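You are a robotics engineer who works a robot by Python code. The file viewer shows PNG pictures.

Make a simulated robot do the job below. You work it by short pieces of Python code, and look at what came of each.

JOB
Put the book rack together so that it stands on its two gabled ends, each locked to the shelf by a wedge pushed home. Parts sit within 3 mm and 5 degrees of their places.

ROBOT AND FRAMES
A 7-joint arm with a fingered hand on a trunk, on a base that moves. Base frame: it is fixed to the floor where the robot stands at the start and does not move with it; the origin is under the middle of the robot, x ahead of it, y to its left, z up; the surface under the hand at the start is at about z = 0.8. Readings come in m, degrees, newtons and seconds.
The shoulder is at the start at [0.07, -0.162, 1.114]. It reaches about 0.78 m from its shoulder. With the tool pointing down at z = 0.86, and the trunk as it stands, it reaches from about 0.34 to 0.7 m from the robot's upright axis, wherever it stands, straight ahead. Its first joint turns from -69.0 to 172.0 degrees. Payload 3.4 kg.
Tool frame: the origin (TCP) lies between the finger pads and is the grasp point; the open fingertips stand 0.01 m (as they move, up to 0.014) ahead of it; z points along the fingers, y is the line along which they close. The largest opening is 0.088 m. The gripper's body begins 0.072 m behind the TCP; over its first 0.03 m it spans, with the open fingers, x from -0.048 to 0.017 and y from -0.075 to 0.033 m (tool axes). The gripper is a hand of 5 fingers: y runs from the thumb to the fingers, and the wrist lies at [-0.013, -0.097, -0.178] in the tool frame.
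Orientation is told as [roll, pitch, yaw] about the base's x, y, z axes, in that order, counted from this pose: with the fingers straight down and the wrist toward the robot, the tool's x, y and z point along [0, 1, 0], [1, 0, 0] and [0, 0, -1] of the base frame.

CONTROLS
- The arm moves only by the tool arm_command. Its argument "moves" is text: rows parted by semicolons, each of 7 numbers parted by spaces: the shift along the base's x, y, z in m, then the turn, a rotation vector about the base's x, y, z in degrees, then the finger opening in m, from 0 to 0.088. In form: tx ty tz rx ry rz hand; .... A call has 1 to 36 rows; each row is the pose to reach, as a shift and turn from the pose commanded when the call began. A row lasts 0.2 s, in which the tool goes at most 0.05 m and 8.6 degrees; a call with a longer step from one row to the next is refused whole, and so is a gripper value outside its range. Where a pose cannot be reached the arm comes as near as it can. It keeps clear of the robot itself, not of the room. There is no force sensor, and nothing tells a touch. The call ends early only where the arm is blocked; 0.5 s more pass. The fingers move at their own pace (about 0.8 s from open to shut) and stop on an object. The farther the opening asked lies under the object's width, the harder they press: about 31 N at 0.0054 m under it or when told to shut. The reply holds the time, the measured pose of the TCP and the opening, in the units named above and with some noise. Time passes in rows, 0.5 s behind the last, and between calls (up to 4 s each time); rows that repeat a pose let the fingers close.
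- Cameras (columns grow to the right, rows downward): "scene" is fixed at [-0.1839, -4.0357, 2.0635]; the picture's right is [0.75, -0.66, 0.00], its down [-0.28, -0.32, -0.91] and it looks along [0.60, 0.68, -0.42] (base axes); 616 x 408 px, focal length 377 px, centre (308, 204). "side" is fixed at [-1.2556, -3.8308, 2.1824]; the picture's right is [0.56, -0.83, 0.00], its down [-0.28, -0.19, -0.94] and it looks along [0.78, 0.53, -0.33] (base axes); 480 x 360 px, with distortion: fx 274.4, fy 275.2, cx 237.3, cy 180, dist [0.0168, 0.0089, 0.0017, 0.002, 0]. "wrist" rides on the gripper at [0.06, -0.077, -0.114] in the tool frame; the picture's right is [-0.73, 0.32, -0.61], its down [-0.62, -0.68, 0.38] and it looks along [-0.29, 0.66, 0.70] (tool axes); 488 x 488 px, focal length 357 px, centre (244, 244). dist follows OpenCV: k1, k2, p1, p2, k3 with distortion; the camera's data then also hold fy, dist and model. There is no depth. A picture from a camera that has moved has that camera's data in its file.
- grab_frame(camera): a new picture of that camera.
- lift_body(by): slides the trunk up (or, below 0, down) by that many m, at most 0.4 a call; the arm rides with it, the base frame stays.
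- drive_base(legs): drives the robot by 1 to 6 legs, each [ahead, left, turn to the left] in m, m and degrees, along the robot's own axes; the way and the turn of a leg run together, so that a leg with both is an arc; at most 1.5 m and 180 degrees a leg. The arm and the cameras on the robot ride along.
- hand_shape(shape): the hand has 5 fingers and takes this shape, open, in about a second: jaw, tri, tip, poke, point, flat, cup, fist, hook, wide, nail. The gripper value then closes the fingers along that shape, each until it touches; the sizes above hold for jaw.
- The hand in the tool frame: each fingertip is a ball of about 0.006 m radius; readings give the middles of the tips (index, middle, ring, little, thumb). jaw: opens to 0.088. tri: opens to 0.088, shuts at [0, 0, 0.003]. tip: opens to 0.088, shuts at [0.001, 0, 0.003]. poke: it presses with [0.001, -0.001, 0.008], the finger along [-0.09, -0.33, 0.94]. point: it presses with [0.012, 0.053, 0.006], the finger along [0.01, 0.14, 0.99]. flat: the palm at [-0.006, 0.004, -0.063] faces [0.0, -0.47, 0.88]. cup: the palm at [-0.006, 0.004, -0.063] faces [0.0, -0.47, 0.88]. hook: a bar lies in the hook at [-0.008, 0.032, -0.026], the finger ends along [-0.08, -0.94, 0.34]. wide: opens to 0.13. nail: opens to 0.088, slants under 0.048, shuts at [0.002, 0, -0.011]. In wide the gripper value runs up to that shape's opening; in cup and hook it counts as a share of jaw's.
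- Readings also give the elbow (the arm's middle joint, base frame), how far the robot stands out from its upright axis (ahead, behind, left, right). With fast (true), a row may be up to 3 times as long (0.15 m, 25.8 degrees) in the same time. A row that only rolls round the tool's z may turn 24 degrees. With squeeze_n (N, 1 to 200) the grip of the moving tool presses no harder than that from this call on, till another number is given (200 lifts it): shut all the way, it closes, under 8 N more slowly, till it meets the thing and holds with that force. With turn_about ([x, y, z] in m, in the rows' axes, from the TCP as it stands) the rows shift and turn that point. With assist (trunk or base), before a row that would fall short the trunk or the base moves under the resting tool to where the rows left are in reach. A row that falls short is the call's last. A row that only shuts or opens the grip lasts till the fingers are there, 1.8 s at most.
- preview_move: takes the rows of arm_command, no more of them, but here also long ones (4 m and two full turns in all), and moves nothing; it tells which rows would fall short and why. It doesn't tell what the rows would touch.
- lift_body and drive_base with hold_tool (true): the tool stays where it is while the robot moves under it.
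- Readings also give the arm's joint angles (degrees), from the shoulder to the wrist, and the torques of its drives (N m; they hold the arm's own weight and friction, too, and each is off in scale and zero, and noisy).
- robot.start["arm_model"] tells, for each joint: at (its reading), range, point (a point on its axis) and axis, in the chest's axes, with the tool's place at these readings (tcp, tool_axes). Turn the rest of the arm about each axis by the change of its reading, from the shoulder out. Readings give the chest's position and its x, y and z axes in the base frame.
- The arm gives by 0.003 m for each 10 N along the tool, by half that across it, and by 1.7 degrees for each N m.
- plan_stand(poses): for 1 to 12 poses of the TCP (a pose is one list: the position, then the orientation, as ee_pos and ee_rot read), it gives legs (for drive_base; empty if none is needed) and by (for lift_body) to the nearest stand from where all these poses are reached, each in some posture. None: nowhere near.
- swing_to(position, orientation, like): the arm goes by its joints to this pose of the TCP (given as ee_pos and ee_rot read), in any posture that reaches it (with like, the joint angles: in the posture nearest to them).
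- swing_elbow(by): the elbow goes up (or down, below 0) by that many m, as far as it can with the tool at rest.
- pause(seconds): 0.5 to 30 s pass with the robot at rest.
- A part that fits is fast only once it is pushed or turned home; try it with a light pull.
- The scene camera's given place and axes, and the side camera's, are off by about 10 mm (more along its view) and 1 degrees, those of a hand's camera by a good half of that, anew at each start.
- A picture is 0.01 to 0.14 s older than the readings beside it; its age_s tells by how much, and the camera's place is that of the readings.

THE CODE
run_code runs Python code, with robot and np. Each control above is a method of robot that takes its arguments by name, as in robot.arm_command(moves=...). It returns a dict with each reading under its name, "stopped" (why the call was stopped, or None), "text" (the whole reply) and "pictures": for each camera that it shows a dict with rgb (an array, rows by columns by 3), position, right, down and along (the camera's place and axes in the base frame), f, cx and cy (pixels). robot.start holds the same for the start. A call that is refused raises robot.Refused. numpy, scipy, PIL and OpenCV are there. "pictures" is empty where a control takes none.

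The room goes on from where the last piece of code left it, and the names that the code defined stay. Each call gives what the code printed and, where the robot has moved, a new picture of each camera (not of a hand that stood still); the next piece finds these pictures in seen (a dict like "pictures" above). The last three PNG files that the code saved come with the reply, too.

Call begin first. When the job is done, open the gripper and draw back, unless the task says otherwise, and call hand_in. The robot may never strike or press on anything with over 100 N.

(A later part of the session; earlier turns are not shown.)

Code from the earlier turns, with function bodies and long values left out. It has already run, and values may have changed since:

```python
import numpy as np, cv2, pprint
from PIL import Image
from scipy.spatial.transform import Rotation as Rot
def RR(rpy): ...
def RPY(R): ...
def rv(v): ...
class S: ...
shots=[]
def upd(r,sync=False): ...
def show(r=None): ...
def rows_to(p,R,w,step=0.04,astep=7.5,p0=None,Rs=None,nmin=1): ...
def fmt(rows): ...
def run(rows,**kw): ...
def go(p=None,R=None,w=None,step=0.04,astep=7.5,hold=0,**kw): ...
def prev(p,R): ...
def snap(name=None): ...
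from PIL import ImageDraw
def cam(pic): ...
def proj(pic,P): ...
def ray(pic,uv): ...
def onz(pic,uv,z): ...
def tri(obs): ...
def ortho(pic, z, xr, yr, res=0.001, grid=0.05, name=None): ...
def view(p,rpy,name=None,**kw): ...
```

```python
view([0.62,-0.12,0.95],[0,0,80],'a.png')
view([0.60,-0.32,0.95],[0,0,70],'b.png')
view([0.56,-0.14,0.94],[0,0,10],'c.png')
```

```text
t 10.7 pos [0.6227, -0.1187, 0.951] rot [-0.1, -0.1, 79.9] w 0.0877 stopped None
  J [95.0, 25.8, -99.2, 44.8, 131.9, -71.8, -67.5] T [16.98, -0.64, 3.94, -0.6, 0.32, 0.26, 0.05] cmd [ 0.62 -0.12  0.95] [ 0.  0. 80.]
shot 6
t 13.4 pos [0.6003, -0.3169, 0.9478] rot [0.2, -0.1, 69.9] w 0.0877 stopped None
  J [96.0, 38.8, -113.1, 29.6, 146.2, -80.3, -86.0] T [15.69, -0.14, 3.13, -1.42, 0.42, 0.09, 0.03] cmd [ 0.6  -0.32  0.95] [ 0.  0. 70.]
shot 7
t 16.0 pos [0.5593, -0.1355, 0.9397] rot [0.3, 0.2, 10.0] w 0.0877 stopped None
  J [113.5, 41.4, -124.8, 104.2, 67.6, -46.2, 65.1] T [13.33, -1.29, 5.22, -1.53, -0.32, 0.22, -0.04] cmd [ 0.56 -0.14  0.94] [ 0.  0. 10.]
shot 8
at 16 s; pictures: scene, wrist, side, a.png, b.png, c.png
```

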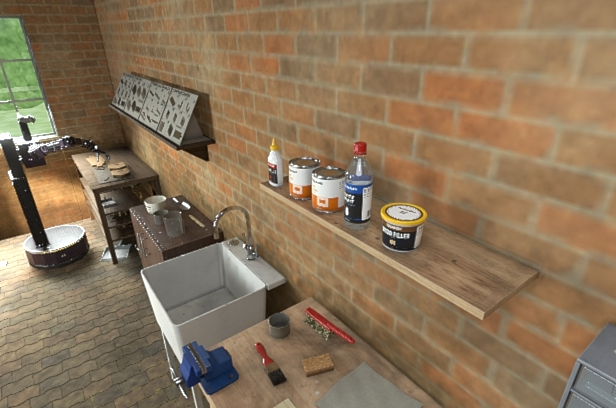

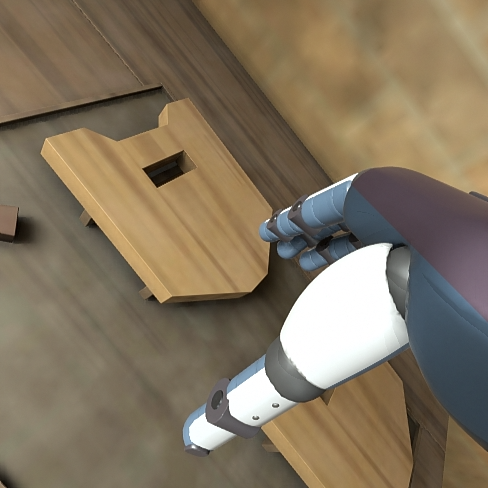

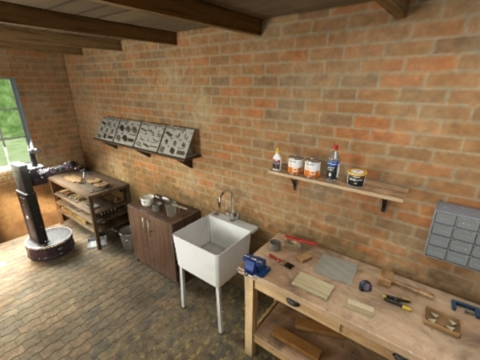

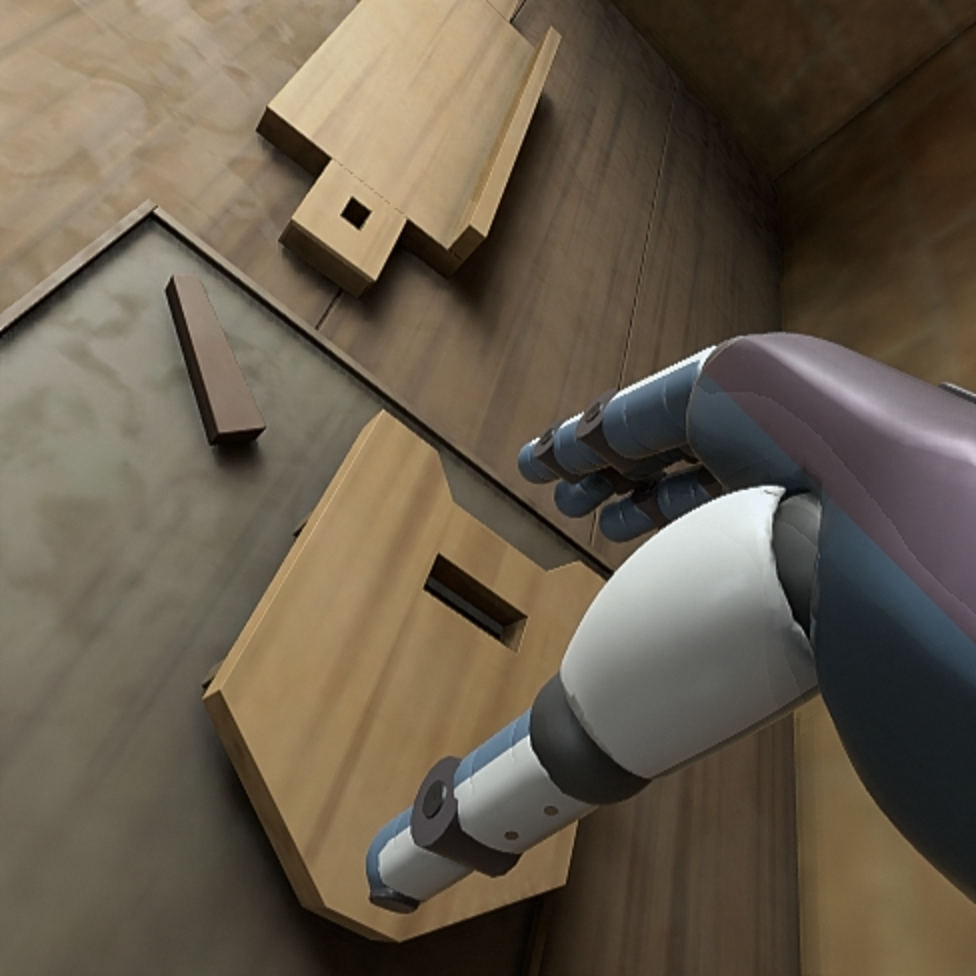

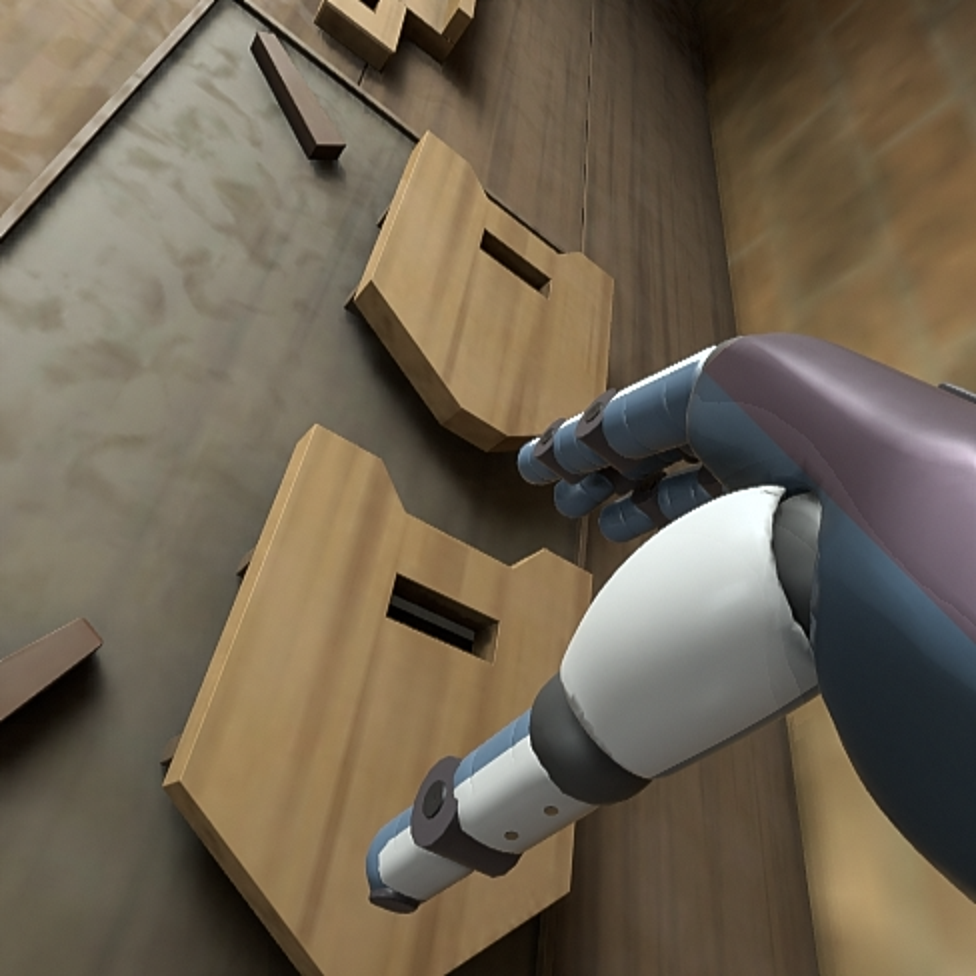

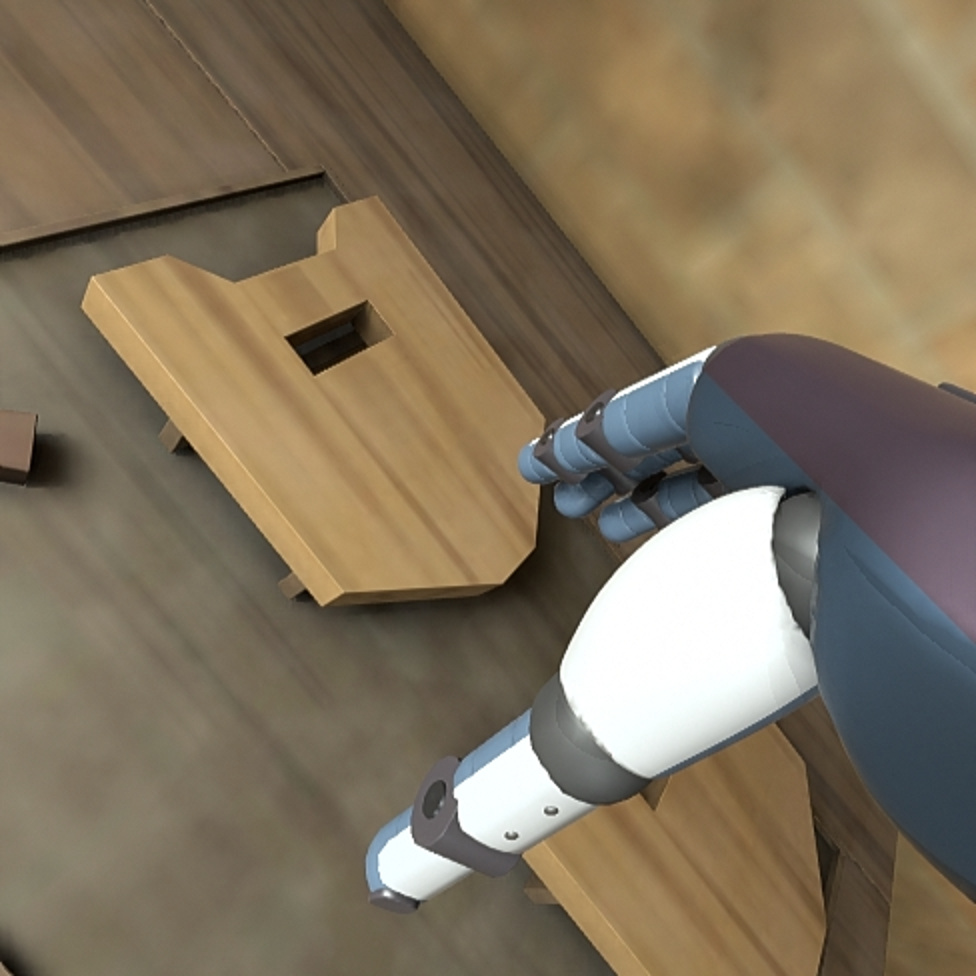

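```python
view([0.53,-0.36,0.94],[0,0,0],'a.png')
view([0.42,-0.38,0.92],[0,0,0],'b.png')
view([0.58,-0.05,0.95],[0,0,-45],'c.png')
```

```text
t 18.1 pos [0.5299, -0.3584, 0.9422] rot [-0.1, 0.1, -0.2] w 0.0877 stopped None
  J [114.5, 71.5, -122.3, 98.4, 76.4, -47.5, 33.4] T [10.12, -4.48, 5.81, -1.02, -0.24, 0.35, 0.05] cmd [ 0.53 -0.36  0.94] [-0.  0.  0.]
shot 9
t 19.3 pos [0.4187, -0.3765, 0.9212] rot [-0.2, 0.0, -0.2] w 0.0877 stopped None
  J [115.5, 95.0, -119.4, 119.4, 67.7, -54.8, 31.3] T [4.49, -5.1, 5.61, -0.2, -0.14, 0.3, -0.04] cmd [ 0.42 -0.38  0.92] [ 0.  0. -0.]
shot 10
t 21.9 pos [0.5826, -0.0487, 0.9511] rot [0.1, 0.1, -44.9] w 0.0877 stopped None
  J [113.0, 8.5, -125.8, 82.6, 83.2, -77.7, 117.1] T [14.8, 1.33, 3.82, -2.79, -0.53, -0.13, -0.03] cmd [ 0.58 -0.05  0.95] [  0.   0. -45.]
shot 11
at 22 s; pictures: scene, wrist, side, a.png, b.png, c.png
```

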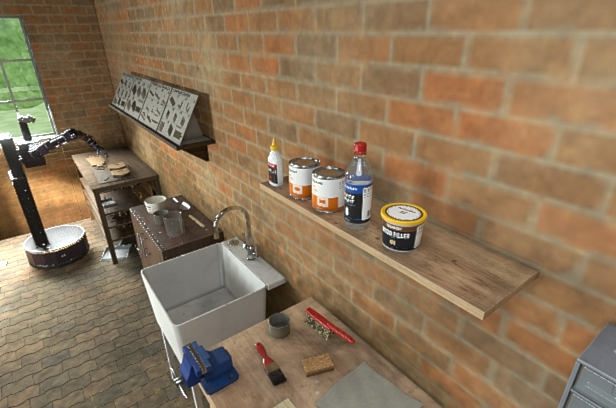

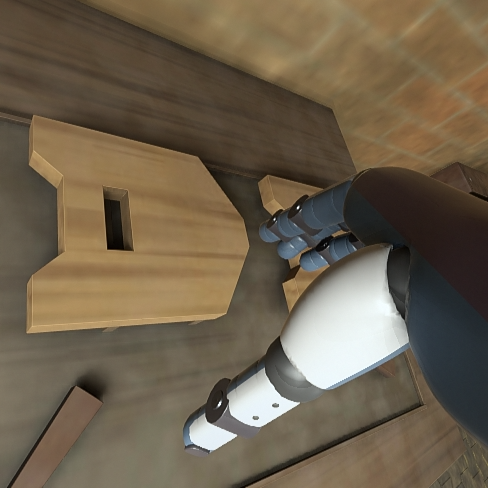

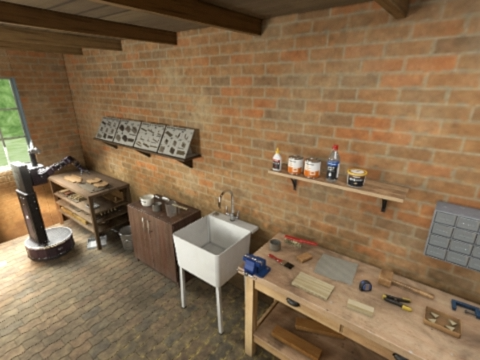

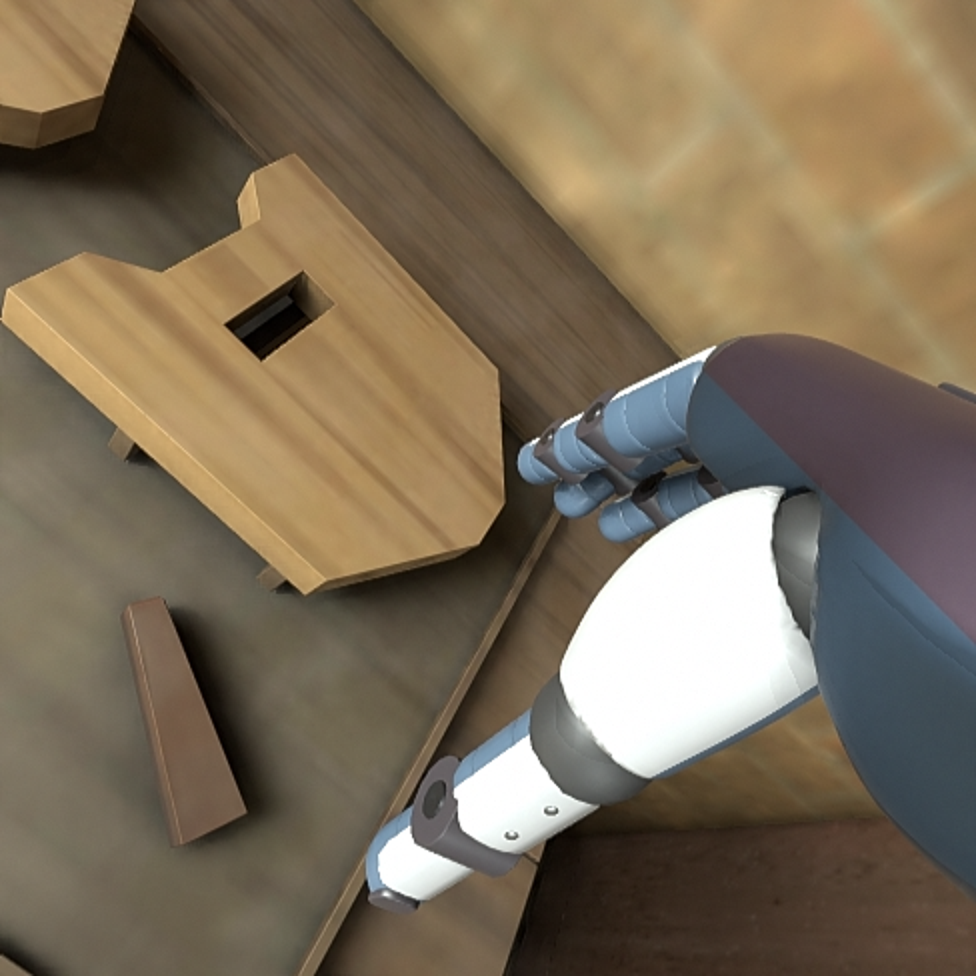

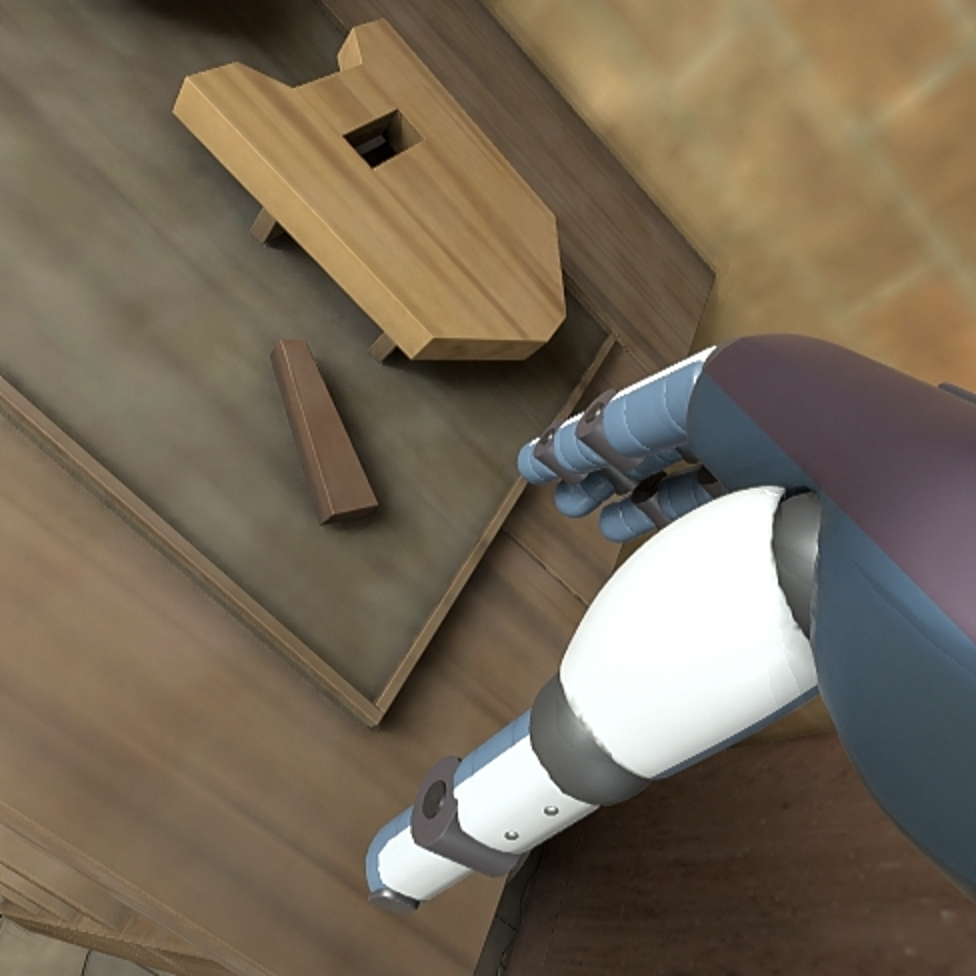

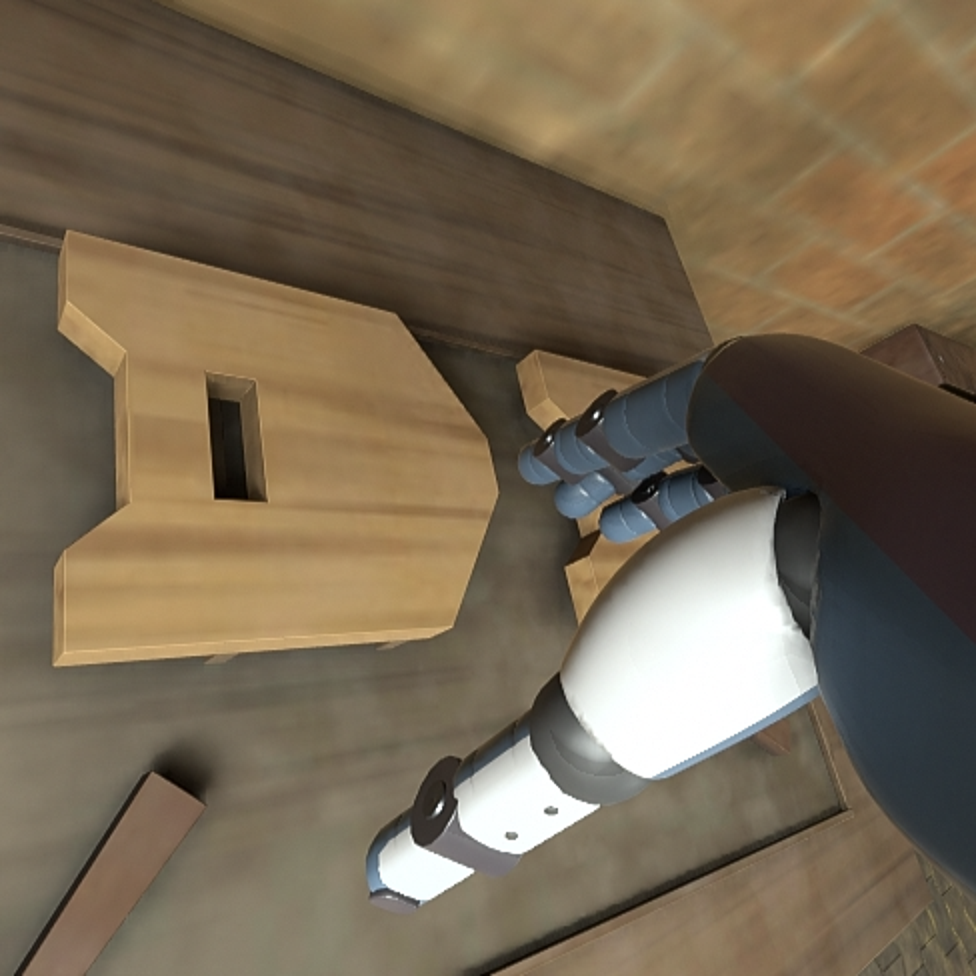

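```python
from scipy.optimize import least_squares
obs={}
def add(i,pre,d):
    for k,v in d.items(): obs.setdefault(pre+k,[]).append((i,np.array(v)/2))
add(11,'A',dict(a0=(61,655),a1=(65,551),a2=(130,503),a3=(126,352),a4=(70,302),a5=(69,231),a6=(396,313),a7=(487,438),a8=(498,491),a9=(454,626),m0=(214,499),m1=(205,372),m2=(256,379),m3=(267,502)))
add(8,'A',dict(a0=(94,277),a1=(167,255),a2=(236,282),a3=(336,249),a4=(333,208),a5=(376,196),a8=(504,583),a7=(536,547),a9=(344,593),m0=(284,338),m1=(368,299),m2=(393,334),m3=(315,376),a0b=(81,306),a9b=(323,607)))
add(7,'A',dict(a0=(429,130),a1=(470,165),a5=(613,279),a4=(580,252),a9=(371,279),a8=(461,408),a7=(505,436),m0=(485,228),m1=(551,279),m2=(548,298),m3=(479,248),a9b=(354,301)))
add(6,'A',dict(a0=(384,409),a1=(438,449),a2=(453,502),a3=(548,571),a4=(581,560),a9=(217,692),a8=(317,898),a7=(401,941),a6=(565,885),m0=(439,552),m1=(528,617),m2=(518,651),m3=(423,588),a9b=(202,699)))
add(11,'A',dict(a0b=(53,666)))
add(9,'B',dict(a0=(7,289),a1=(84,251),a2=(163,272),a3=(260,220),a4=(253,172),a5=(295,153),a6=(498,370),a7=(505,503),a8=(479,544),a9=(328,580),m0=(224,324),m1=(303,270),m2=(335,303),m3=(260,361),a9b=(304,595)))
add(10,'B',dict(a0=(187,77),a1=(239,62),a2=(296,87),a3=(362,64),a4=(355,26),a5=(384,17),a6=(555,216),a7=(566,316),a8=(547,342),a9=(433,338),m0=(343,135),m1=(398,109),m2=(424,139),m3=(374,168),a9b=(411,360)))
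add(7,'B',dict(a0=(316,423),a1=(382,459),a2=(405,512),a3=(511,567),a4=(544,548),a5=(591,573),a6=(570,890),a9=(179,781),m0=(397,573),m1=(498,621),m2=(494,662),m3=(386,616),a9b=(163,786)))
add(5,'S',dict(s0=(240,311),s0b=(227,333),s1=(433,28),t0=(326,368),t3=(420,428),h0=(350,418),h1=(376,434),h2=(361,469),h3=(335,452),l0=(501,441),l1=(520,454),l2=(586,129),l3=(598,141),t1=(270,477),t2=(381,540),u1=(498,38),u2=(547,84)))
add(3,'S',dict(s1=(54,107),s1b=(46,136),s0=(409,720),t0=(471,671),t3=(536,619),l2=(299,87),l3=(316,89),l1=(603,570),s0b=(390,725),u1=(81,5),u2=(177,17)))
add(4,'S',dict(s1=(238,92),s1b=(225,118),s0=(421,545),s0b=(399,566),t0=(487,546),t3=(552,547),l2=(412,152),l3=(421,155),h0=(527,576),h1=(542,574),h2=(560,613),h3=(546,614),u1=(271,66)))
add(6,'S',dict(s0=(267,107),s0b=(257,130),t0=(333,158),t3=(407,219),l0=(469,223),l1=(486,237),l2=(552,26),l3=(561,36),h0=(353,196),h1=(371,211),h2=(359,230),h3=(341,215),t1=(292,219),t2=(376,280)))
add(2,'S',dict(s1=(88,303),s0=(349,759),l2=(274,260),l3=(288,258),l1=(510,637),u1=(106,209),u2=(180,206)))
add(1,'S',dict(l1=(238,331),t2=(270,452),t3=(191,386)))
add(5,'W',dict(h0=(147,859),h1=(227,844),t0=(95,622),t1=(134,614),h0b=(146,881)))
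add(6,'W',dict(h0=(218,433),h1=(265,427),t0=(174,276),t1=(199,277),h0b=(209,444),h1b=(256,440)))
add(11,'W',dict(h0=(153,771),h1=(205,804)))
add(7,'W',dict(h0=(317,145),h1=(345,145),h0b=(309,158),h1b=(337,159)))
add(9,'V',dict(h0=(182,843),h1=(247,812),t0=(130,604),t1=(163,598)))
add(10,'V',dict(h0=(333,514),h1=(378,505),t0=(281,341),t1=(304,341),h0b=(322,524)))
add(7,'V',dict(t0=(83,619),t1=(102,642)))
names=[k for k in obs if len(obs[k])>=2]
def corr(pic,m,d=None):
    C,M,f=cam(pic); q=dict(pic)
    if d is not None:
        C=C+d[:3]; M=Rot.from_rotvec(d[3:6]).as_matrix()@M
    C=C+M@m[:3]; M=M@Rot.from_rotvec(m[3:6]).as_matrix()
    q['position']=C; q['right'],q['down'],q['along']=M.T
    return q
X0=np.array([tri([(shots[i],uv) for i,uv in obs[k]])[0] for k in names])
ns=12
def res(x):
    m=x[:6]; D=x[6:6+6*ns].reshape(ns,6); X=x[6+6*ns:].reshape(-1,3)
    cs=[corr(shots[i],m,D[i]) for i in range(ns)]
    r=[(proj(cs[i],X[j])[0]-uv)/0.5 for j,k in enumerate(names) for i,uv in obs[k]]
    return np.r_[np.concatenate(r),m[:3]/0.006,m[3:]/0.012,(D[:,:3]/0.0004).ravel(),(D[:,3:]/0.002).ravel()]
sol=least_squares(res,np.r_[np.zeros(6+6*ns),X0.ravel()],loss='soft_l1',x_scale=1e-3,max_nfev=30)
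x=sol.x; mount=x[:6]; print(mount[:3]*1000,np.degrees(mount[3:])); print(np.sqrt(np.mean(sol.fun**2)))
D=x[6:6+6*ns].reshape(ns,6); print(np.c_[D[:,:3]*1000,np.degrees(D[:,3:])].round(2))
PT=dict(zip(names,x[6+6*ns:].reshape(-1,3)))
for k in names: print(k,PT[k].round(4))
cov=np.linalg.inv(sol.jac.T@sol.jac); print(np.sqrt(np.diag(cov))[:6])
```

```text
[-0.44740242 -0.39797375 -9.07676619] [ 0.23436624 -0.53547498  0.3862371 ]
3.583835920356388
[[-0.   -0.    0.    0.   -0.    0.  ]
 [ 0.03 -0.09  0.01 -0.06 -0.02 -0.03]
 [ 0.06 -0.07 -0.14 -0.07  0.01 -0.12]
 [-0.35 -0.02  0.11  0.09  0.06 -0.01]
 [-0.06 -0.01 -0.09 -0.06  0.09  0.06]
 [ 0.27  0.09  0.07  0.05 -0.09  0.01]
 [-0.05  0.05 -0.   -0.02  0.05 -0.  ]
 [-0.08  0.05 -0.04  0.05 -0.01  0.12]
 [ 0.1   0.03 -0.13  0.02  0.   -0.02]
 [-0.13 -0.26  0.02 -0.06 -0.01 -0.01]
 [-0.02  0.15  0.1   0.02 -0.03  0.06]
 [ 0.22  0.04  0.08  0.03 -0.03 -0.05]]
Aa0 [0.6146 0.0132 0.8402]
Aa1 [0.6441 0.0092 0.8409]
Aa2 [ 0.6587 -0.0109  0.8407]
Aa3 [ 0.7146 -0.0177  0.841 ]
Aa4 [ 0.7321 -0.0023  0.8416]
Aa5 [ 0.7622 -0.0056  0.8411]
Aa6 [ 0.7472 -0.14    0.8404]
Aa7 [ 0.6817 -0.1719  0.8408]
Aa8 [ 0.6537 -0.1683  0.8403]
Aa9 [ 0.598  -0.1222  0.8404]
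Am0 [ 0.6583 -0.0376  0.8406]
Am1 [ 0.7086 -0.0437  0.8406]
Am2 [ 0.7057 -0.062   0.8416]
Am3 [ 0.6559 -0.0563  0.8407]
Aa0b [0.6142 0.013  0.8237]
Aa9b [ 0.5981 -0.1218  0.8233]
Ba0 [ 0.5874 -0.2107  0.8412]
Ba1 [ 0.6177 -0.2141  0.841 ]
Ba2 [ 0.6307 -0.2347  0.8429]
Ba3 [ 0.686  -0.2412  0.8417]
Ba4 [ 0.704  -0.2256  0.8429]
Ba5 [ 0.7333 -0.229   0.8427]
Ba6 [ 0.7206 -0.3619  0.8405]
Ba7 [ 0.6542 -0.3942  0.841 ]
Ba8 [ 0.6282 -0.3917  0.8394]
Ba9 [ 0.5719 -0.3446  0.8403]
Bm0 [ 0.6314 -0.2609  0.8413]
Bm1 [ 0.6814 -0.2667  0.8407]
Bm2 [ 0.6804 -0.2846  0.84  ]
Bm3 [ 0.6289 -0.2793  0.8416]
Ba9b [ 0.5721 -0.3442  0.8218]
Ss0 [0.5043 0.166  0.8183]
Ss0b [0.5047 0.1659 0.8023]
Ss1 [0.5115 0.4657 0.8189]
St0 [0.544  0.1646 0.8189]
St3 [0.5932 0.1631 0.8195]
Sh0 [0.5619 0.148  0.8193]
Sh1 [0.5745 0.1483 0.819 ]
Sh2 [0.5736 0.1282 0.8192]
Sh3 [0.5615 0.1285 0.8199]
Sl0 [0.6211 0.1628 0.8421]
Sl1 [0.6332 0.1644 0.8403]
Sl2 [0.6292 0.4616 0.8409]
Sl3 [0.6402 0.4614 0.8407]
St1 [0.543  0.1041 0.8191]
St2 [0.592  0.1036 0.8188]
Su1 [0.5531 0.5253 0.8185]
Su2 [0.6003 0.5225 0.8205]
Ss1b [0.5123 0.4672 0.8004]
Wh0 [ 0.5629 -0.0194  0.8097]
Wh1 [ 0.5764 -0.0125  0.8202]
Wt0 [0.5163 0.032  0.8179]
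Wt1 [0.5245 0.0382 0.8192]
Wh0b [ 0.5622 -0.0253  0.8086]
Wh1b [ 0.5771 -0.0125  0.8086]
Vh0 [ 0.4865 -0.3538  0.8174]
Vh1 [ 0.5022 -0.3665  0.8177]
Vt0 [ 0.5362 -0.2992  0.8169]
Vt1 [ 0.5433 -0.3055  0.8182]
[0.00200509 0.00140167 0.00232929 0.0018368  0.00259733 0.00185191]
at 22 s; pictures: none, as the robot has not moved
```

```python
from scipy.ndimage import map_coordinates, gaussian_filter
def inpoly(q,poly):
    x,y=q[...,0],q[...,1]; ins=np.zeros(x.shape,bool); n=len(poly)
    for i in range(n):
        x1,y1=poly[i]; x2,y2=poly[(i+1)%n]
        if y1!=y2: ins^=((y1>y)!=(y2>y))&(x<(x2-x1)*(y-y1)/(y2-y1)+x1)
    return ins
def prism(poly,a,b,f):
    E=[];n=len(poly)
    for i in range(n):
        p,q=poly[i],poly[(i+1)%n]
        E+=[(f(p,a),f(q,a)),(f(p,b),f(q,b)),(f(p,a),f(p,b))]
    return E
G=dict(eW=.075,eT=.018,ef=.045,eg=.028,en=.018,eh=.135,eH=.175,et=.014,mw=.0255,m0=.045,m1=.064,
       sL=.15,sW=.065,sT=.018,lw=.012,lh=.022,tw=.025,tl=.06,hw=.00625,h0=.016,h1=.036,h1b=.033,tc=.002,
       wL=.075,wT=.011,w0=.010,w1=.020)
# End local: x across, y up from the feet, z thickness (0 = middle)
def end_polys(g):
    o=[(-g['eW'],0),(-g['ef'],0),(-g['eg'],g['en']),(g['eg'],g['en']),(g['ef'],0),(g['eW'],0),(g['eW'],g['eh']),(g['et'],g['eH']),(-g['et'],g['eH']),(-g['eW'],g['eh'])]
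    m=[(-g['mw'],g['m0']),(g['mw'],g['m0']),(g['mw'],g['m1']),(-g['mw'],g['m1'])]
    return o,m
def end_edges(g):
    o,m=end_polys(g); f=lambda p,z:(p[0],p[1],z)
    return np.array(prism(o,-g['eT']/2,g['eT']/2,f)+prism(m,-g['eT']/2,g['eT']/2,f))
def end_in(g,P):
    o,m=end_polys(g); return (abs(P[...,2])<g['eT']/2)&inpoly(P,o)&~inpoly(P,m)
# Shelf local: x across (+ = lip side), y along, z up (0 = underside)
def shelf_edges(g):
    W,L,T=g['sW'],g['sL'],g['sT']; E=[]
    prof=[(-W,0),(W,0),(W,T+g['lh']),(W-g['lw'],T+g['lh']),(W-g['lw'],T),(-W,T)]
    for p in prof: E.append(((p[0],-L,p[1]),(p[0],L,p[1])))
    tw=g['tw']; c=g['tc']
    for s in(-1,1):
        y=s*L
        for a,b in [((-W,0),(-tw,0)),((tw,0),(W,0)),(prof[1],prof[2]),(prof[2],prof[3]),(prof[3],prof[4]),(prof[4],(tw,T)),((-tw,T),prof[5]),(prof[5],prof[0]),((tw,0),(tw,T)),((-tw,0),(-tw,T))]:
            E.append(((a[0],y,a[1]),(b[0],y,b[1])))
        y2=s*(L+g['tl']-c); y3=s*(L+g['tl'])
        for x in(-tw,tw):
            for z in(0,T): E.append(((x,y,z),(x,y2,z)))
        E.append(((-tw+c,y3,T-c),(tw-c,y3,T-c))); E.append(((-tw+c,y3,c),(tw-c,y3,c)))
        for x in(-tw+c,tw-c): E.append(((x,y3,c),(x,y3,T-c)))
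        h=g['hw']
        top=[(-h,s*(L+g['h0']),T),(h,s*(L+g['h0']),T),(h,s*(L+g['h1']),T),(-h,s*(L+g['h1']),T)]
        bot=[(-h,s*(L+g['h0']),0),(h,s*(L+g['h0']),0),(h,s*(L+g['h1b']),0),(-h,s*(L+g['h1b']),0)]
        for i in range(4): E+=[(top[i],top[(i+1)%4]),(bot[i],bot[(i+1)%4]),(top[i],bot[i])]
    return np.array(E)
def shelf_in(g,P):
    x,y,z=P[...,0],abs(P[...,1]),P[...,2]; W,L,T=g['sW'],g['sL'],g['sT']
    b=(abs(x)<W)&(y<L)&(z>0)&((z<T)|((x>W-g['lw'])&(z<T+g['lh'])))
    t=(abs(x)<g['tw'])&(y<L+g['tl']-g['tc']/2)&(z>0)&(z<T)&~((abs(x)<g['hw'])&(y>L+g['h0'])&(y<L+g['h1b']+(g['h1']-g['h1b'])*z/T))
    return b|t
# Wedge local: y from head (0) to tip (wL), x = 0 is one long side, z thickness (0 = middle)
def wedge_poly(g): return [(-g['w1']/2,0),(g['w1']/2,0),(g['w0']/2+g.get('ws',0),g['wL']),(-g['w0']/2+g.get('ws',0),g['wL'])]
def wedge_edges(g): return np.array(prism(wedge_poly(g),-g['wT']/2,g['wT']/2,lambda p,z:(p[0],p[1],z)))
def wedge_in(g,P): return (abs(P[...,2])<g['wT']/2)&inpoly(P,wedge_poly(g))
KIND=dict(A=(end_edges,end_in),B=(end_edges,end_in),S=(shelf_edges,shelf_in),W=(wedge_edges,wedge_in),V=(wedge_edges,wedge_in))
def Rz(d): return rv([0,0,d])
POSE=dict(A=(np.array([0.6884,0.0038,0.832]),Rz(180-7.2)),B=(np.array([0.6604,-0.22,0.832]),Rz(180-7.1)),S=(np.array([0.572,0.3140,0.801]),Rz(-1.4)),
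          W=(np.array([0.569,-0.019,0.8135]),Rz(42)),V=(np.array([0.494,-0.360,0.8125]),Rz(-38)))
def toW(pose,P): return P@pose[1].T+pose[0]
def toL(pose,P): return (P-pose[0])@pose[1]
hm=np.zeros((488,488),np.uint8)
cv2.fillPoly(hm,[np.array([(510,440),(610,380),(720,335),(790,325),(976,380),(976,920),(880,840),(815,700),(650,790),(590,815),(525,855),(510,885),(470,880),(410,920),(365,905),(358,850),(410,800),(430,755),(525,705),(555,660),(590,590),(640,545),(595,545),(550,515),(510,480)])//2],1)
HM_OPEN=cv2.dilate(hm,np.ones((5,5),np.uint8))>0
def samples(pic,key,poses,g,mask,sp=5):
    E=KIND[key][0](g); Ew=toW(poses[key],E); C,M,f=cam(pic); out=[]
    for i,(a,b) in enumerate(Ew):
        if min((a-C)@M[:,2],(b-C)@M[:,2])<0.02:
            n=40; L=200
        else:
            L=np.linalg.norm(proj(pic,a)-proj(pic,b)); n=int(min(L/sp,60))
        if n<1 or L<7: continue
        m=min(0.4,3/L)
        for t in (np.linspace(m,1-m,n) if n>1 else [0.5]): out.append((i,t))
    if not out: return np.zeros(0,int),np.zeros(0),np.zeros((0,2)),np.zeros((0,2))
    idx=np.array([o[0] for o in out]); t=np.array([o[1] for o in out])
    P=Ew[idx,0]*(1-t[:,None])+Ew[idx,1]*t[:,None]
    uv=proj(pic,P); ok=((P-C)@M[:,2]>0.02)&(uv>7).all(1)&(uv<481).all(1)
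    if mask is not None: ok&=~mask[np.clip(uv[:,1].astype(int),0,487),np.clip(uv[:,0].astype(int),0,487)]
    idx,t,P,uv=idx[ok],t[ok],P[ok],uv[ok]
    d=C-P; dist=np.linalg.norm(d,axis=1,keepdims=True); d/=dist
    ss=np.r_[np.arange(0.0006,0.02,0.001),np.arange(0.02,0.25,0.003)]
    Q=P[:,None]+d[:,None]*np.minimum(ss[None],dist)[...,None]; occ=np.zeros(len(P),bool)
    for k in poses: occ|=KIND[k][1](g,toL(poses[k],Q)).any(1)
    idx,t,P,uv=idx[~occ],t[~occ],P[~occ],uv[~occ]
    e=Ew[idx,1]-Ew[idx,0]; e/=np.linalg.norm(e,axis=1,keepdims=True)
    tg=proj(pic,P+e*1e-4)-uv; tg/=np.linalg.norm(tg,axis=1,keepdims=True)+1e-12
    return idx,t,uv,np.c_[-tg[:,1],tg[:,0]]
def findedge(pic,uv,nr,rad=4,thr=3.0):
    im=pic['rgb'].astype(np.float32); s=np.arange(-rad-1,rad+1.01,0.25); tg=np.c_[nr[:,1],-nr[:,0]]
    al=np.array([-2,-1,0,1,2.])
    q=uv[:,None,None]+nr[:,None,None]*s[None,:,None,None]+tg[:,None,None]*al[None,None,:,None]-0.5
    pr=np.stack([map_coordinates(im[...,c],[q[...,1],q[...,0]],order=1,mode='nearest').mean(2) for c in range(3)],-1)
    gr=np.linalg.norm(pr[:,4:]-pr[:,:-4],axis=-1)/np.sqrt(3); s2=s[2:-2]
    pk=np.zeros_like(gr,bool); pk[:,1:-1]=(gr[:,1:-1]>=gr[:,2:])&(gr[:,1:-1]>=gr[:,:-2])
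    sc=gr*pk*np.exp(-0.5*(s2/(rad*0.7))**2); j=np.clip(sc.argmax(1),1,len(s2)-2); ar=np.arange(len(uv))
    a,b,c=gr[ar,j-1],gr[ar,j],gr[ar,j+1]; off=s2[j]+0.25*np.clip(0.5*(a-c)/(a-2*b+c-1e-9),-1,1)
    return uv+nr*off[:,None],(b>thr)&(sc.max(1)>0),np.clip(b/15,0.2,1)
def overlay(pic,poses,g=None,name=None,mask=None,crop=None,sc=2,keys=None):
    g=g or G; x0,y0,x1,y1=crop or (0,0,488,488)
    I=Image.fromarray(pic['rgb'][y0:y1,x0:x1]).resize((int((x1-x0)*sc),int((y1-y0)*sc)),Image.BICUBIC); d=ImageDraw.Draw(I)
    for k in keys or poses:
        idx,t,uv,nr=samples(pic,k,poses,g,mask,sp=3)
        for u,v in (uv-[x0,y0])*sc: d.ellipse([u-1,v-1,u+1,v+1],fill=(0,255,255))
    if name: I.save(name)
    return I
def dpose(pose,d): return (pose[0]+d[:3],Rot.from_rotvec(d[3:]).as_matrix()@pose[1])
D=x[6:6+6*ns].reshape(ns,6).copy()
for i,n in zip((5,8,10),'abc'): overlay(corr(shots[i],mount,D[i]),POSE,name=n+'.png',mask=HM_OPEN)
```

```text
at 22 s; pictures: a.png, b.png, c.png
```

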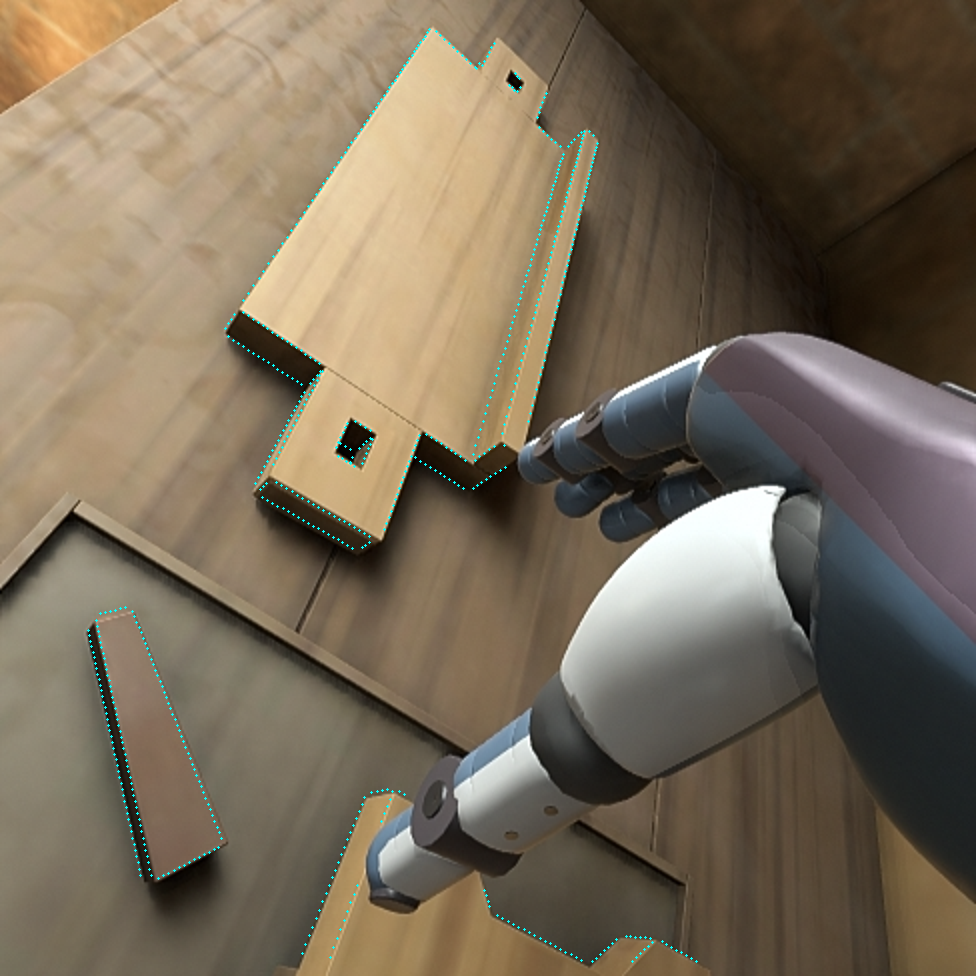

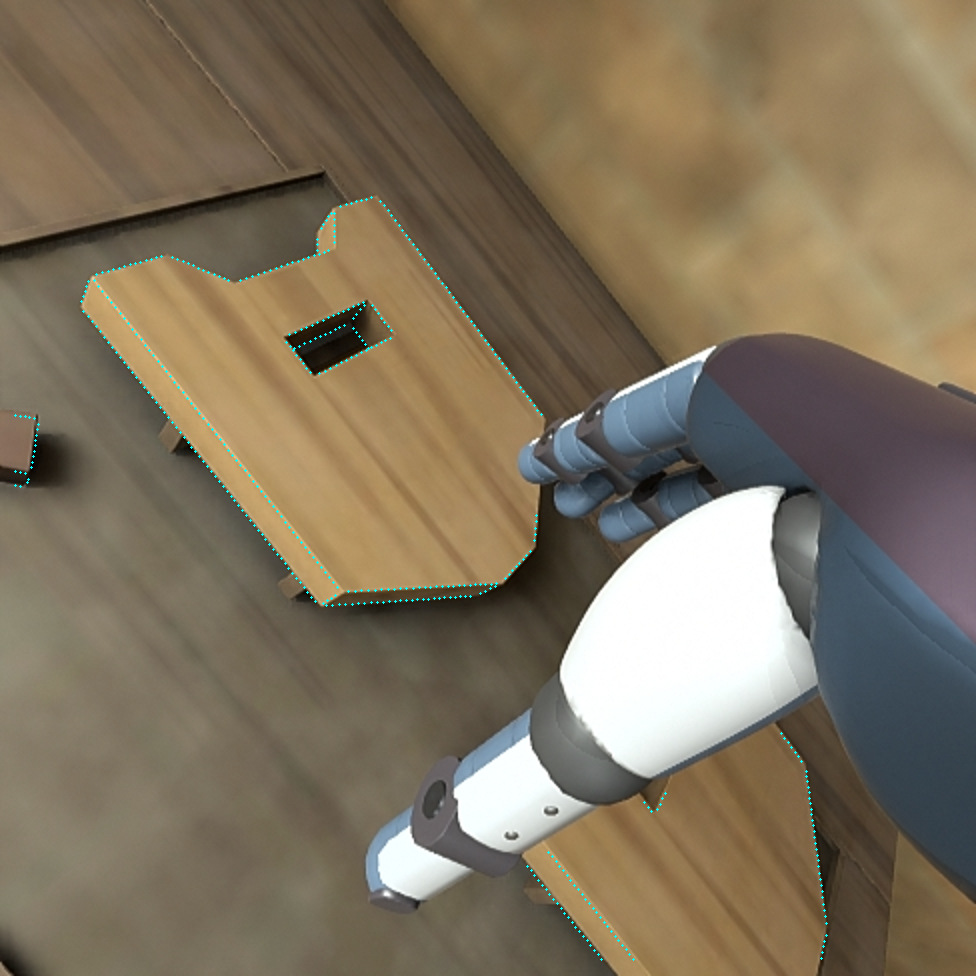

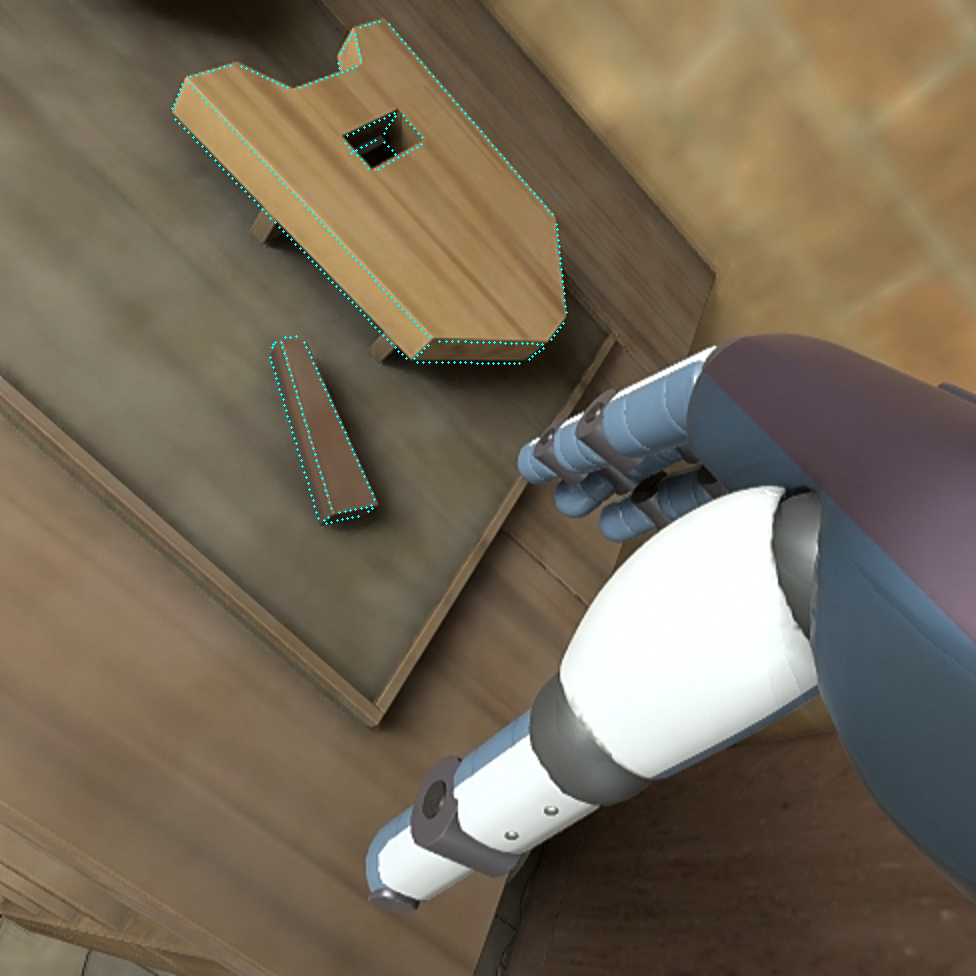

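```python
import time
def bundle(ids,poses,g,mount,gkeys=(),fitmount=False,flat=True,D=None,masks=None,rads=(4,3,2),keys=None,sig=(0.0004,0.0018),verbose=True,pri=None):
    keys=list(keys or poses); poses=dict(poses); g=dict(g); mount=mount.copy(); D=np.zeros((len(ids),6)) if D is None else D.copy()
    for rad in rads:
        data=[]
        for j,i in enumerate(ids):
            pc=corr(shots[i],mount,D[j]); mk=(masks or {}).get(i,shots[i].get('mask',HM_OPEN))
            for k in keys:
                idx,t,uv,nr=samples(pc,k,poses,g,mk)
                if len(idx)==0: continue
                e,ok,w=findedge(pc,uv,nr,rad)
                if ok.any(): data.append((j,k,idx[ok],t[ok],e[ok],nr[ok],w[ok]))
        nk=len(keys); ng=len(gkeys)
        def unpack(x):
            P={k:dpose(poses[k],x[6*a:6*a+6]) for a,k in enumerate(keys)}; o=6*nk
            g2=dict(g); g2.update({k:g[k]+x[o+a] for a,k in enumerate(gkeys)}); o+=ng
            DD=x[o:o+6*len(ids)].reshape(-1,6); o+=6*len(ids)
            return P,g2,DD,(x[o:o+6] if fitmount else mount)
        def res(x):
            P,g2,DD,m=unpack(x); cs=[corr(shots[i],m,DD[j]) for j,i in enumerate(ids)]
            Ew={k:toW(P[k],KIND[k][0](g2)) for k in keys}; r=[]
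            for j,k,idx,t,e,nr,w in data:
                X=Ew[k][idx,0]*(1-t[:,None])+Ew[k][idx,1]*t[:,None]
                z=((proj(cs[j],X)-e)*nr).sum(1)/0.4
                r.append(np.sign(z)*np.sqrt(np.log1p(z*z)*w)*0.6)
            r+=[(DD[:,:3]/sig[0]).ravel(),(DD[:,3:]/sig[1]).ravel(),x[6*nk:6*nk+ng]/0.003,x[:6*nk]/np.tile([.02]*3+[.2]*3,nk)]
            if fitmount: r+=[m[:3]/0.006,m[3:]/0.012]
            for k in keys:
                if flat is True or (flat and k in flat): r.append(P[k][1][2,:2]/0.0005)
            if pri: r.append(pri(P,g2,m))
            return np.concatenate(r)
        x0=np.r_[np.zeros(6*nk+ng),D.ravel(),mount if fitmount else []]
        sol=least_squares(res,x0,x_scale=1e-3,max_nfev=12,diff_step=None)
        P,g,D,mount=unpack(sol.x); poses.update(P)
        n=sum(len(d[2]) for d in data)
        if verbose: print('rad',rad,'n',n,'rms',np.sqrt(np.mean(sol.fun[:n]**2)).round(3))
    bundle.sd=np.sqrt(np.diag(np.linalg.inv(sol.jac.T@sol.jac)))
    return poses,g,D,mount
def pp(poses):
    for k,(p,R) in poses.items(): print(k,p.round(4),Rot.from_matrix(R).as_euler('xyz',degrees=True).round(2))
t0=time.time()
G['wL']=.073
gk=[k for k in G if k not in('tc',)]
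POSE,G,D,mount=bundle(range(12),POSE,G,mount,gk,True,D=D,rads=(4,2.5))
print(time.time()-t0); pp(POSE); print({k:round(v*1000,2) for k,v in G.items()}); print(mount[:3]*1000,np.degrees(mount[3:]),bundle.sd[-6:])
print(np.c_[D[:,:3]*1000,np.degrees(D[:,3:])].round(2))
```

```text
rad 4 n 4659 rms 0.41
rad 2.5 n 4647 rms 0.328
13.531949281692505
A [0.6889 0.0034 0.831 ] [-2.0000e-02 -2.0000e-02  1.7318e+02]
B [ 0.6623 -0.2191  0.8309] [-1.0000e-02 -1.0000e-02  1.7318e+02]
S [0.5727 0.3144 0.8005] [ 0.   -0.01 -1.32]
W [ 0.5704 -0.0182  0.8117] [ 0.   -0.   42.98]
V [ 0.4947 -0.3602  0.8118] [  0.    0.  -37.7]
{'eW': np.float64(74.69), 'eT': np.float64(18.33), 'ef': np.float64(44.55), 'eg': np.float64(28.54), 'en': np.float64(17.98), 'eh': np.float64(134.97), 'eH': np.float64(174.87), 'et': np.float64(13.94), 'mw': np.float64(25.41), 'm0': np.float64(44.68), 'm1': np.float64(63.36), 'sL': np.float64(149.91), 'sW': np.float64(65.06), 'sT': np.float64(17.0), 'lw': np.float64(12.31), 'lh': np.float64(21.88), 'tw': np.float64(25.07), 'tl': np.float64(60.24), 'hw': np.float64(6.32), 'h0': np.float64(16.04), 'h1': np.float64(35.46), 'h1b': np.float64(34.07), 'tc': 2.0, 'wL': np.float64(73.14), 'wT': np.float64(11.55), 'w0': np.float64(10.71), 'w1': np.float64(20.29)}
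[-1.43662171 -0.07601229 -7.63984933] [ 0.2892095  -0.45200453  0.32395268] [0.00120207 0.00075932 0.0013006  0.00075837 0.00077947 0.000828  ]
[[ 0.26 -0.07  0.05 -0.07 -0.11  0.09]
 [ 0.43 -0.16 -0.52 -0.01  0.03 -0.02]
 [-0.44 -0.06  0.09 -0.07  0.06 -0.15]
 [-0.56  0.24  0.16  0.04  0.04 -0.06]
 [-0.05  0.01 -0.37  0.    0.17  0.02]
 [ 0.47  0.21 -0.01 -0.02 -0.1   0.02]
 [ 0.08 -0.24  0.08 -0.03 -0.   -0.  ]
 [-0.15  0.19  0.27 -0.01 -0.03  0.04]
 [ 0.58 -0.1  -0.48 -0.   -0.01  0.01]
 [-0.69 -0.    0.46 -0.03 -0.09 -0.01]
 [-0.09  0.21  0.24  0.05 -0.07  0.06]
 [ 0.16 -0.23  0.01  0.05 -0.06  0.05]]
at 22 s; pictures: none, as the robot has not moved
```

```python
np.set_printoptions(suppress=True,precision=4,linewidth=160)
G={k:float(v) for k,v in G.items()}
def crop(pic,c,sc=6):
    x0,y0,x1,y1=c; return Image.fromarray(pic['rgb'][y0:y1,x0:x1]).resize((int((x1-x0)*sc),int((y1-y0)*sc)),Image.BICUBIC)
def bright(I,gm=0.6): return Image.fromarray((255*(np.array(I)/255.)**gm).astype(np.uint8))
def tile(ims,name,nc=None):
    nc=nc or len(ims); w=max(i.width for i in ims); h=max(i.height for i in ims)
    T=Image.new('RGB',(w*nc,h*((len(ims)+nc-1)//nc)))
    for k,i in enumerate(ims): T.paste(i,((k%nc)*w,(k//nc)*h))
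    T.save(name)
c5=corr(shots[5],mount,D[5])
tile([bright(crop(shots[5],(115,170,225,290))),overlay(c5,POSE,crop=(115,170,225,290),sc=6)],'a.png')
tile([bright(crop(shots[5],(25,295,135,455),5)),bright(crop(shots[9],(40,285,140,440),5))],'b.png')
c11=corr(shots[11],mount,D[11])
tile([bright(crop(shots[11],(85,170,155,265),7)),overlay(c11,POSE,crop=(85,170,155,265),sc=7)],'c.png')
# fingertips vs picture
s=shots[11]; Rt=RR(s['last']['ee_rot']); pt=np.array(s['last']['ee_pos'])
tips=np.array(s['last']['fingertips'])@Rt.T+pt
print(proj(s,tips)*2); print(proj(corr(s,mount),tips)*2)
for s in shots[3:]:
    Rt=RR(s['last']['ee_rot']); pt=np.array(s['last']['ee_pos']); C,M,f=cam(s)
    print(Rt.T@(C-pt),(Rt.T@M).T.ravel())
```

```text
[[527.7579 459.4617]
 [563.8664 493.8122]
 [610.6697 521.8078]
 [694.6432 535.0229]
 [382.6726 876.7474]]
[[537.1372 464.2559]
 [571.9458 497.0158]
 [617.1612 523.6961]
 [698.0879 535.9283]
 [405.1938 857.6215]]
[ 0.0597 -0.0772 -0.1134] [-0.7253  0.3238 -0.6075 -0.6246 -0.6805  0.383  -0.2894  0.6573  0.6959]
[ 0.0603 -0.0769 -0.1147] [-0.7271  0.3213 -0.6067 -0.6212 -0.6841  0.3822 -0.2923  0.6548  0.697 ]
[ 0.0608 -0.0779 -0.1135] [-0.729   0.3238 -0.603  -0.6214 -0.6826  0.3847 -0.2871  0.6551  0.6988]
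[ 0.0598 -0.0774 -0.1134] [-0.7277  0.3235 -0.605  -0.6224 -0.6821  0.3839 -0.2884  0.6559  0.6977]
[ 0.0584 -0.0786 -0.1131] [-0.7237  0.3233 -0.6097 -0.6254 -0.6808  0.3813 -0.2918  0.6572  0.6949]
[ 0.0593 -0.0765 -0.1133] [-0.7244  0.3221 -0.6096 -0.625  -0.6801  0.3834 -0.2911  0.6587  0.6939]
[ 0.0602 -0.075  -0.1125] [-0.7252  0.3248 -0.6071 -0.6248 -0.6808  0.3821 -0.2892  0.6564  0.6967]
[ 0.0578 -0.075  -0.1128] [-0.7256  0.3227 -0.6078 -0.6239 -0.6811  0.3833 -0.2903  0.6572  0.6955]
[ 0.0597 -0.0767 -0.1134] [-0.7268  0.3225 -0.6064 -0.6227 -0.6819  0.3837 -0.2897  0.6565  0.6965]
at 22 s; pictures: a.png, b.png, c.png
```

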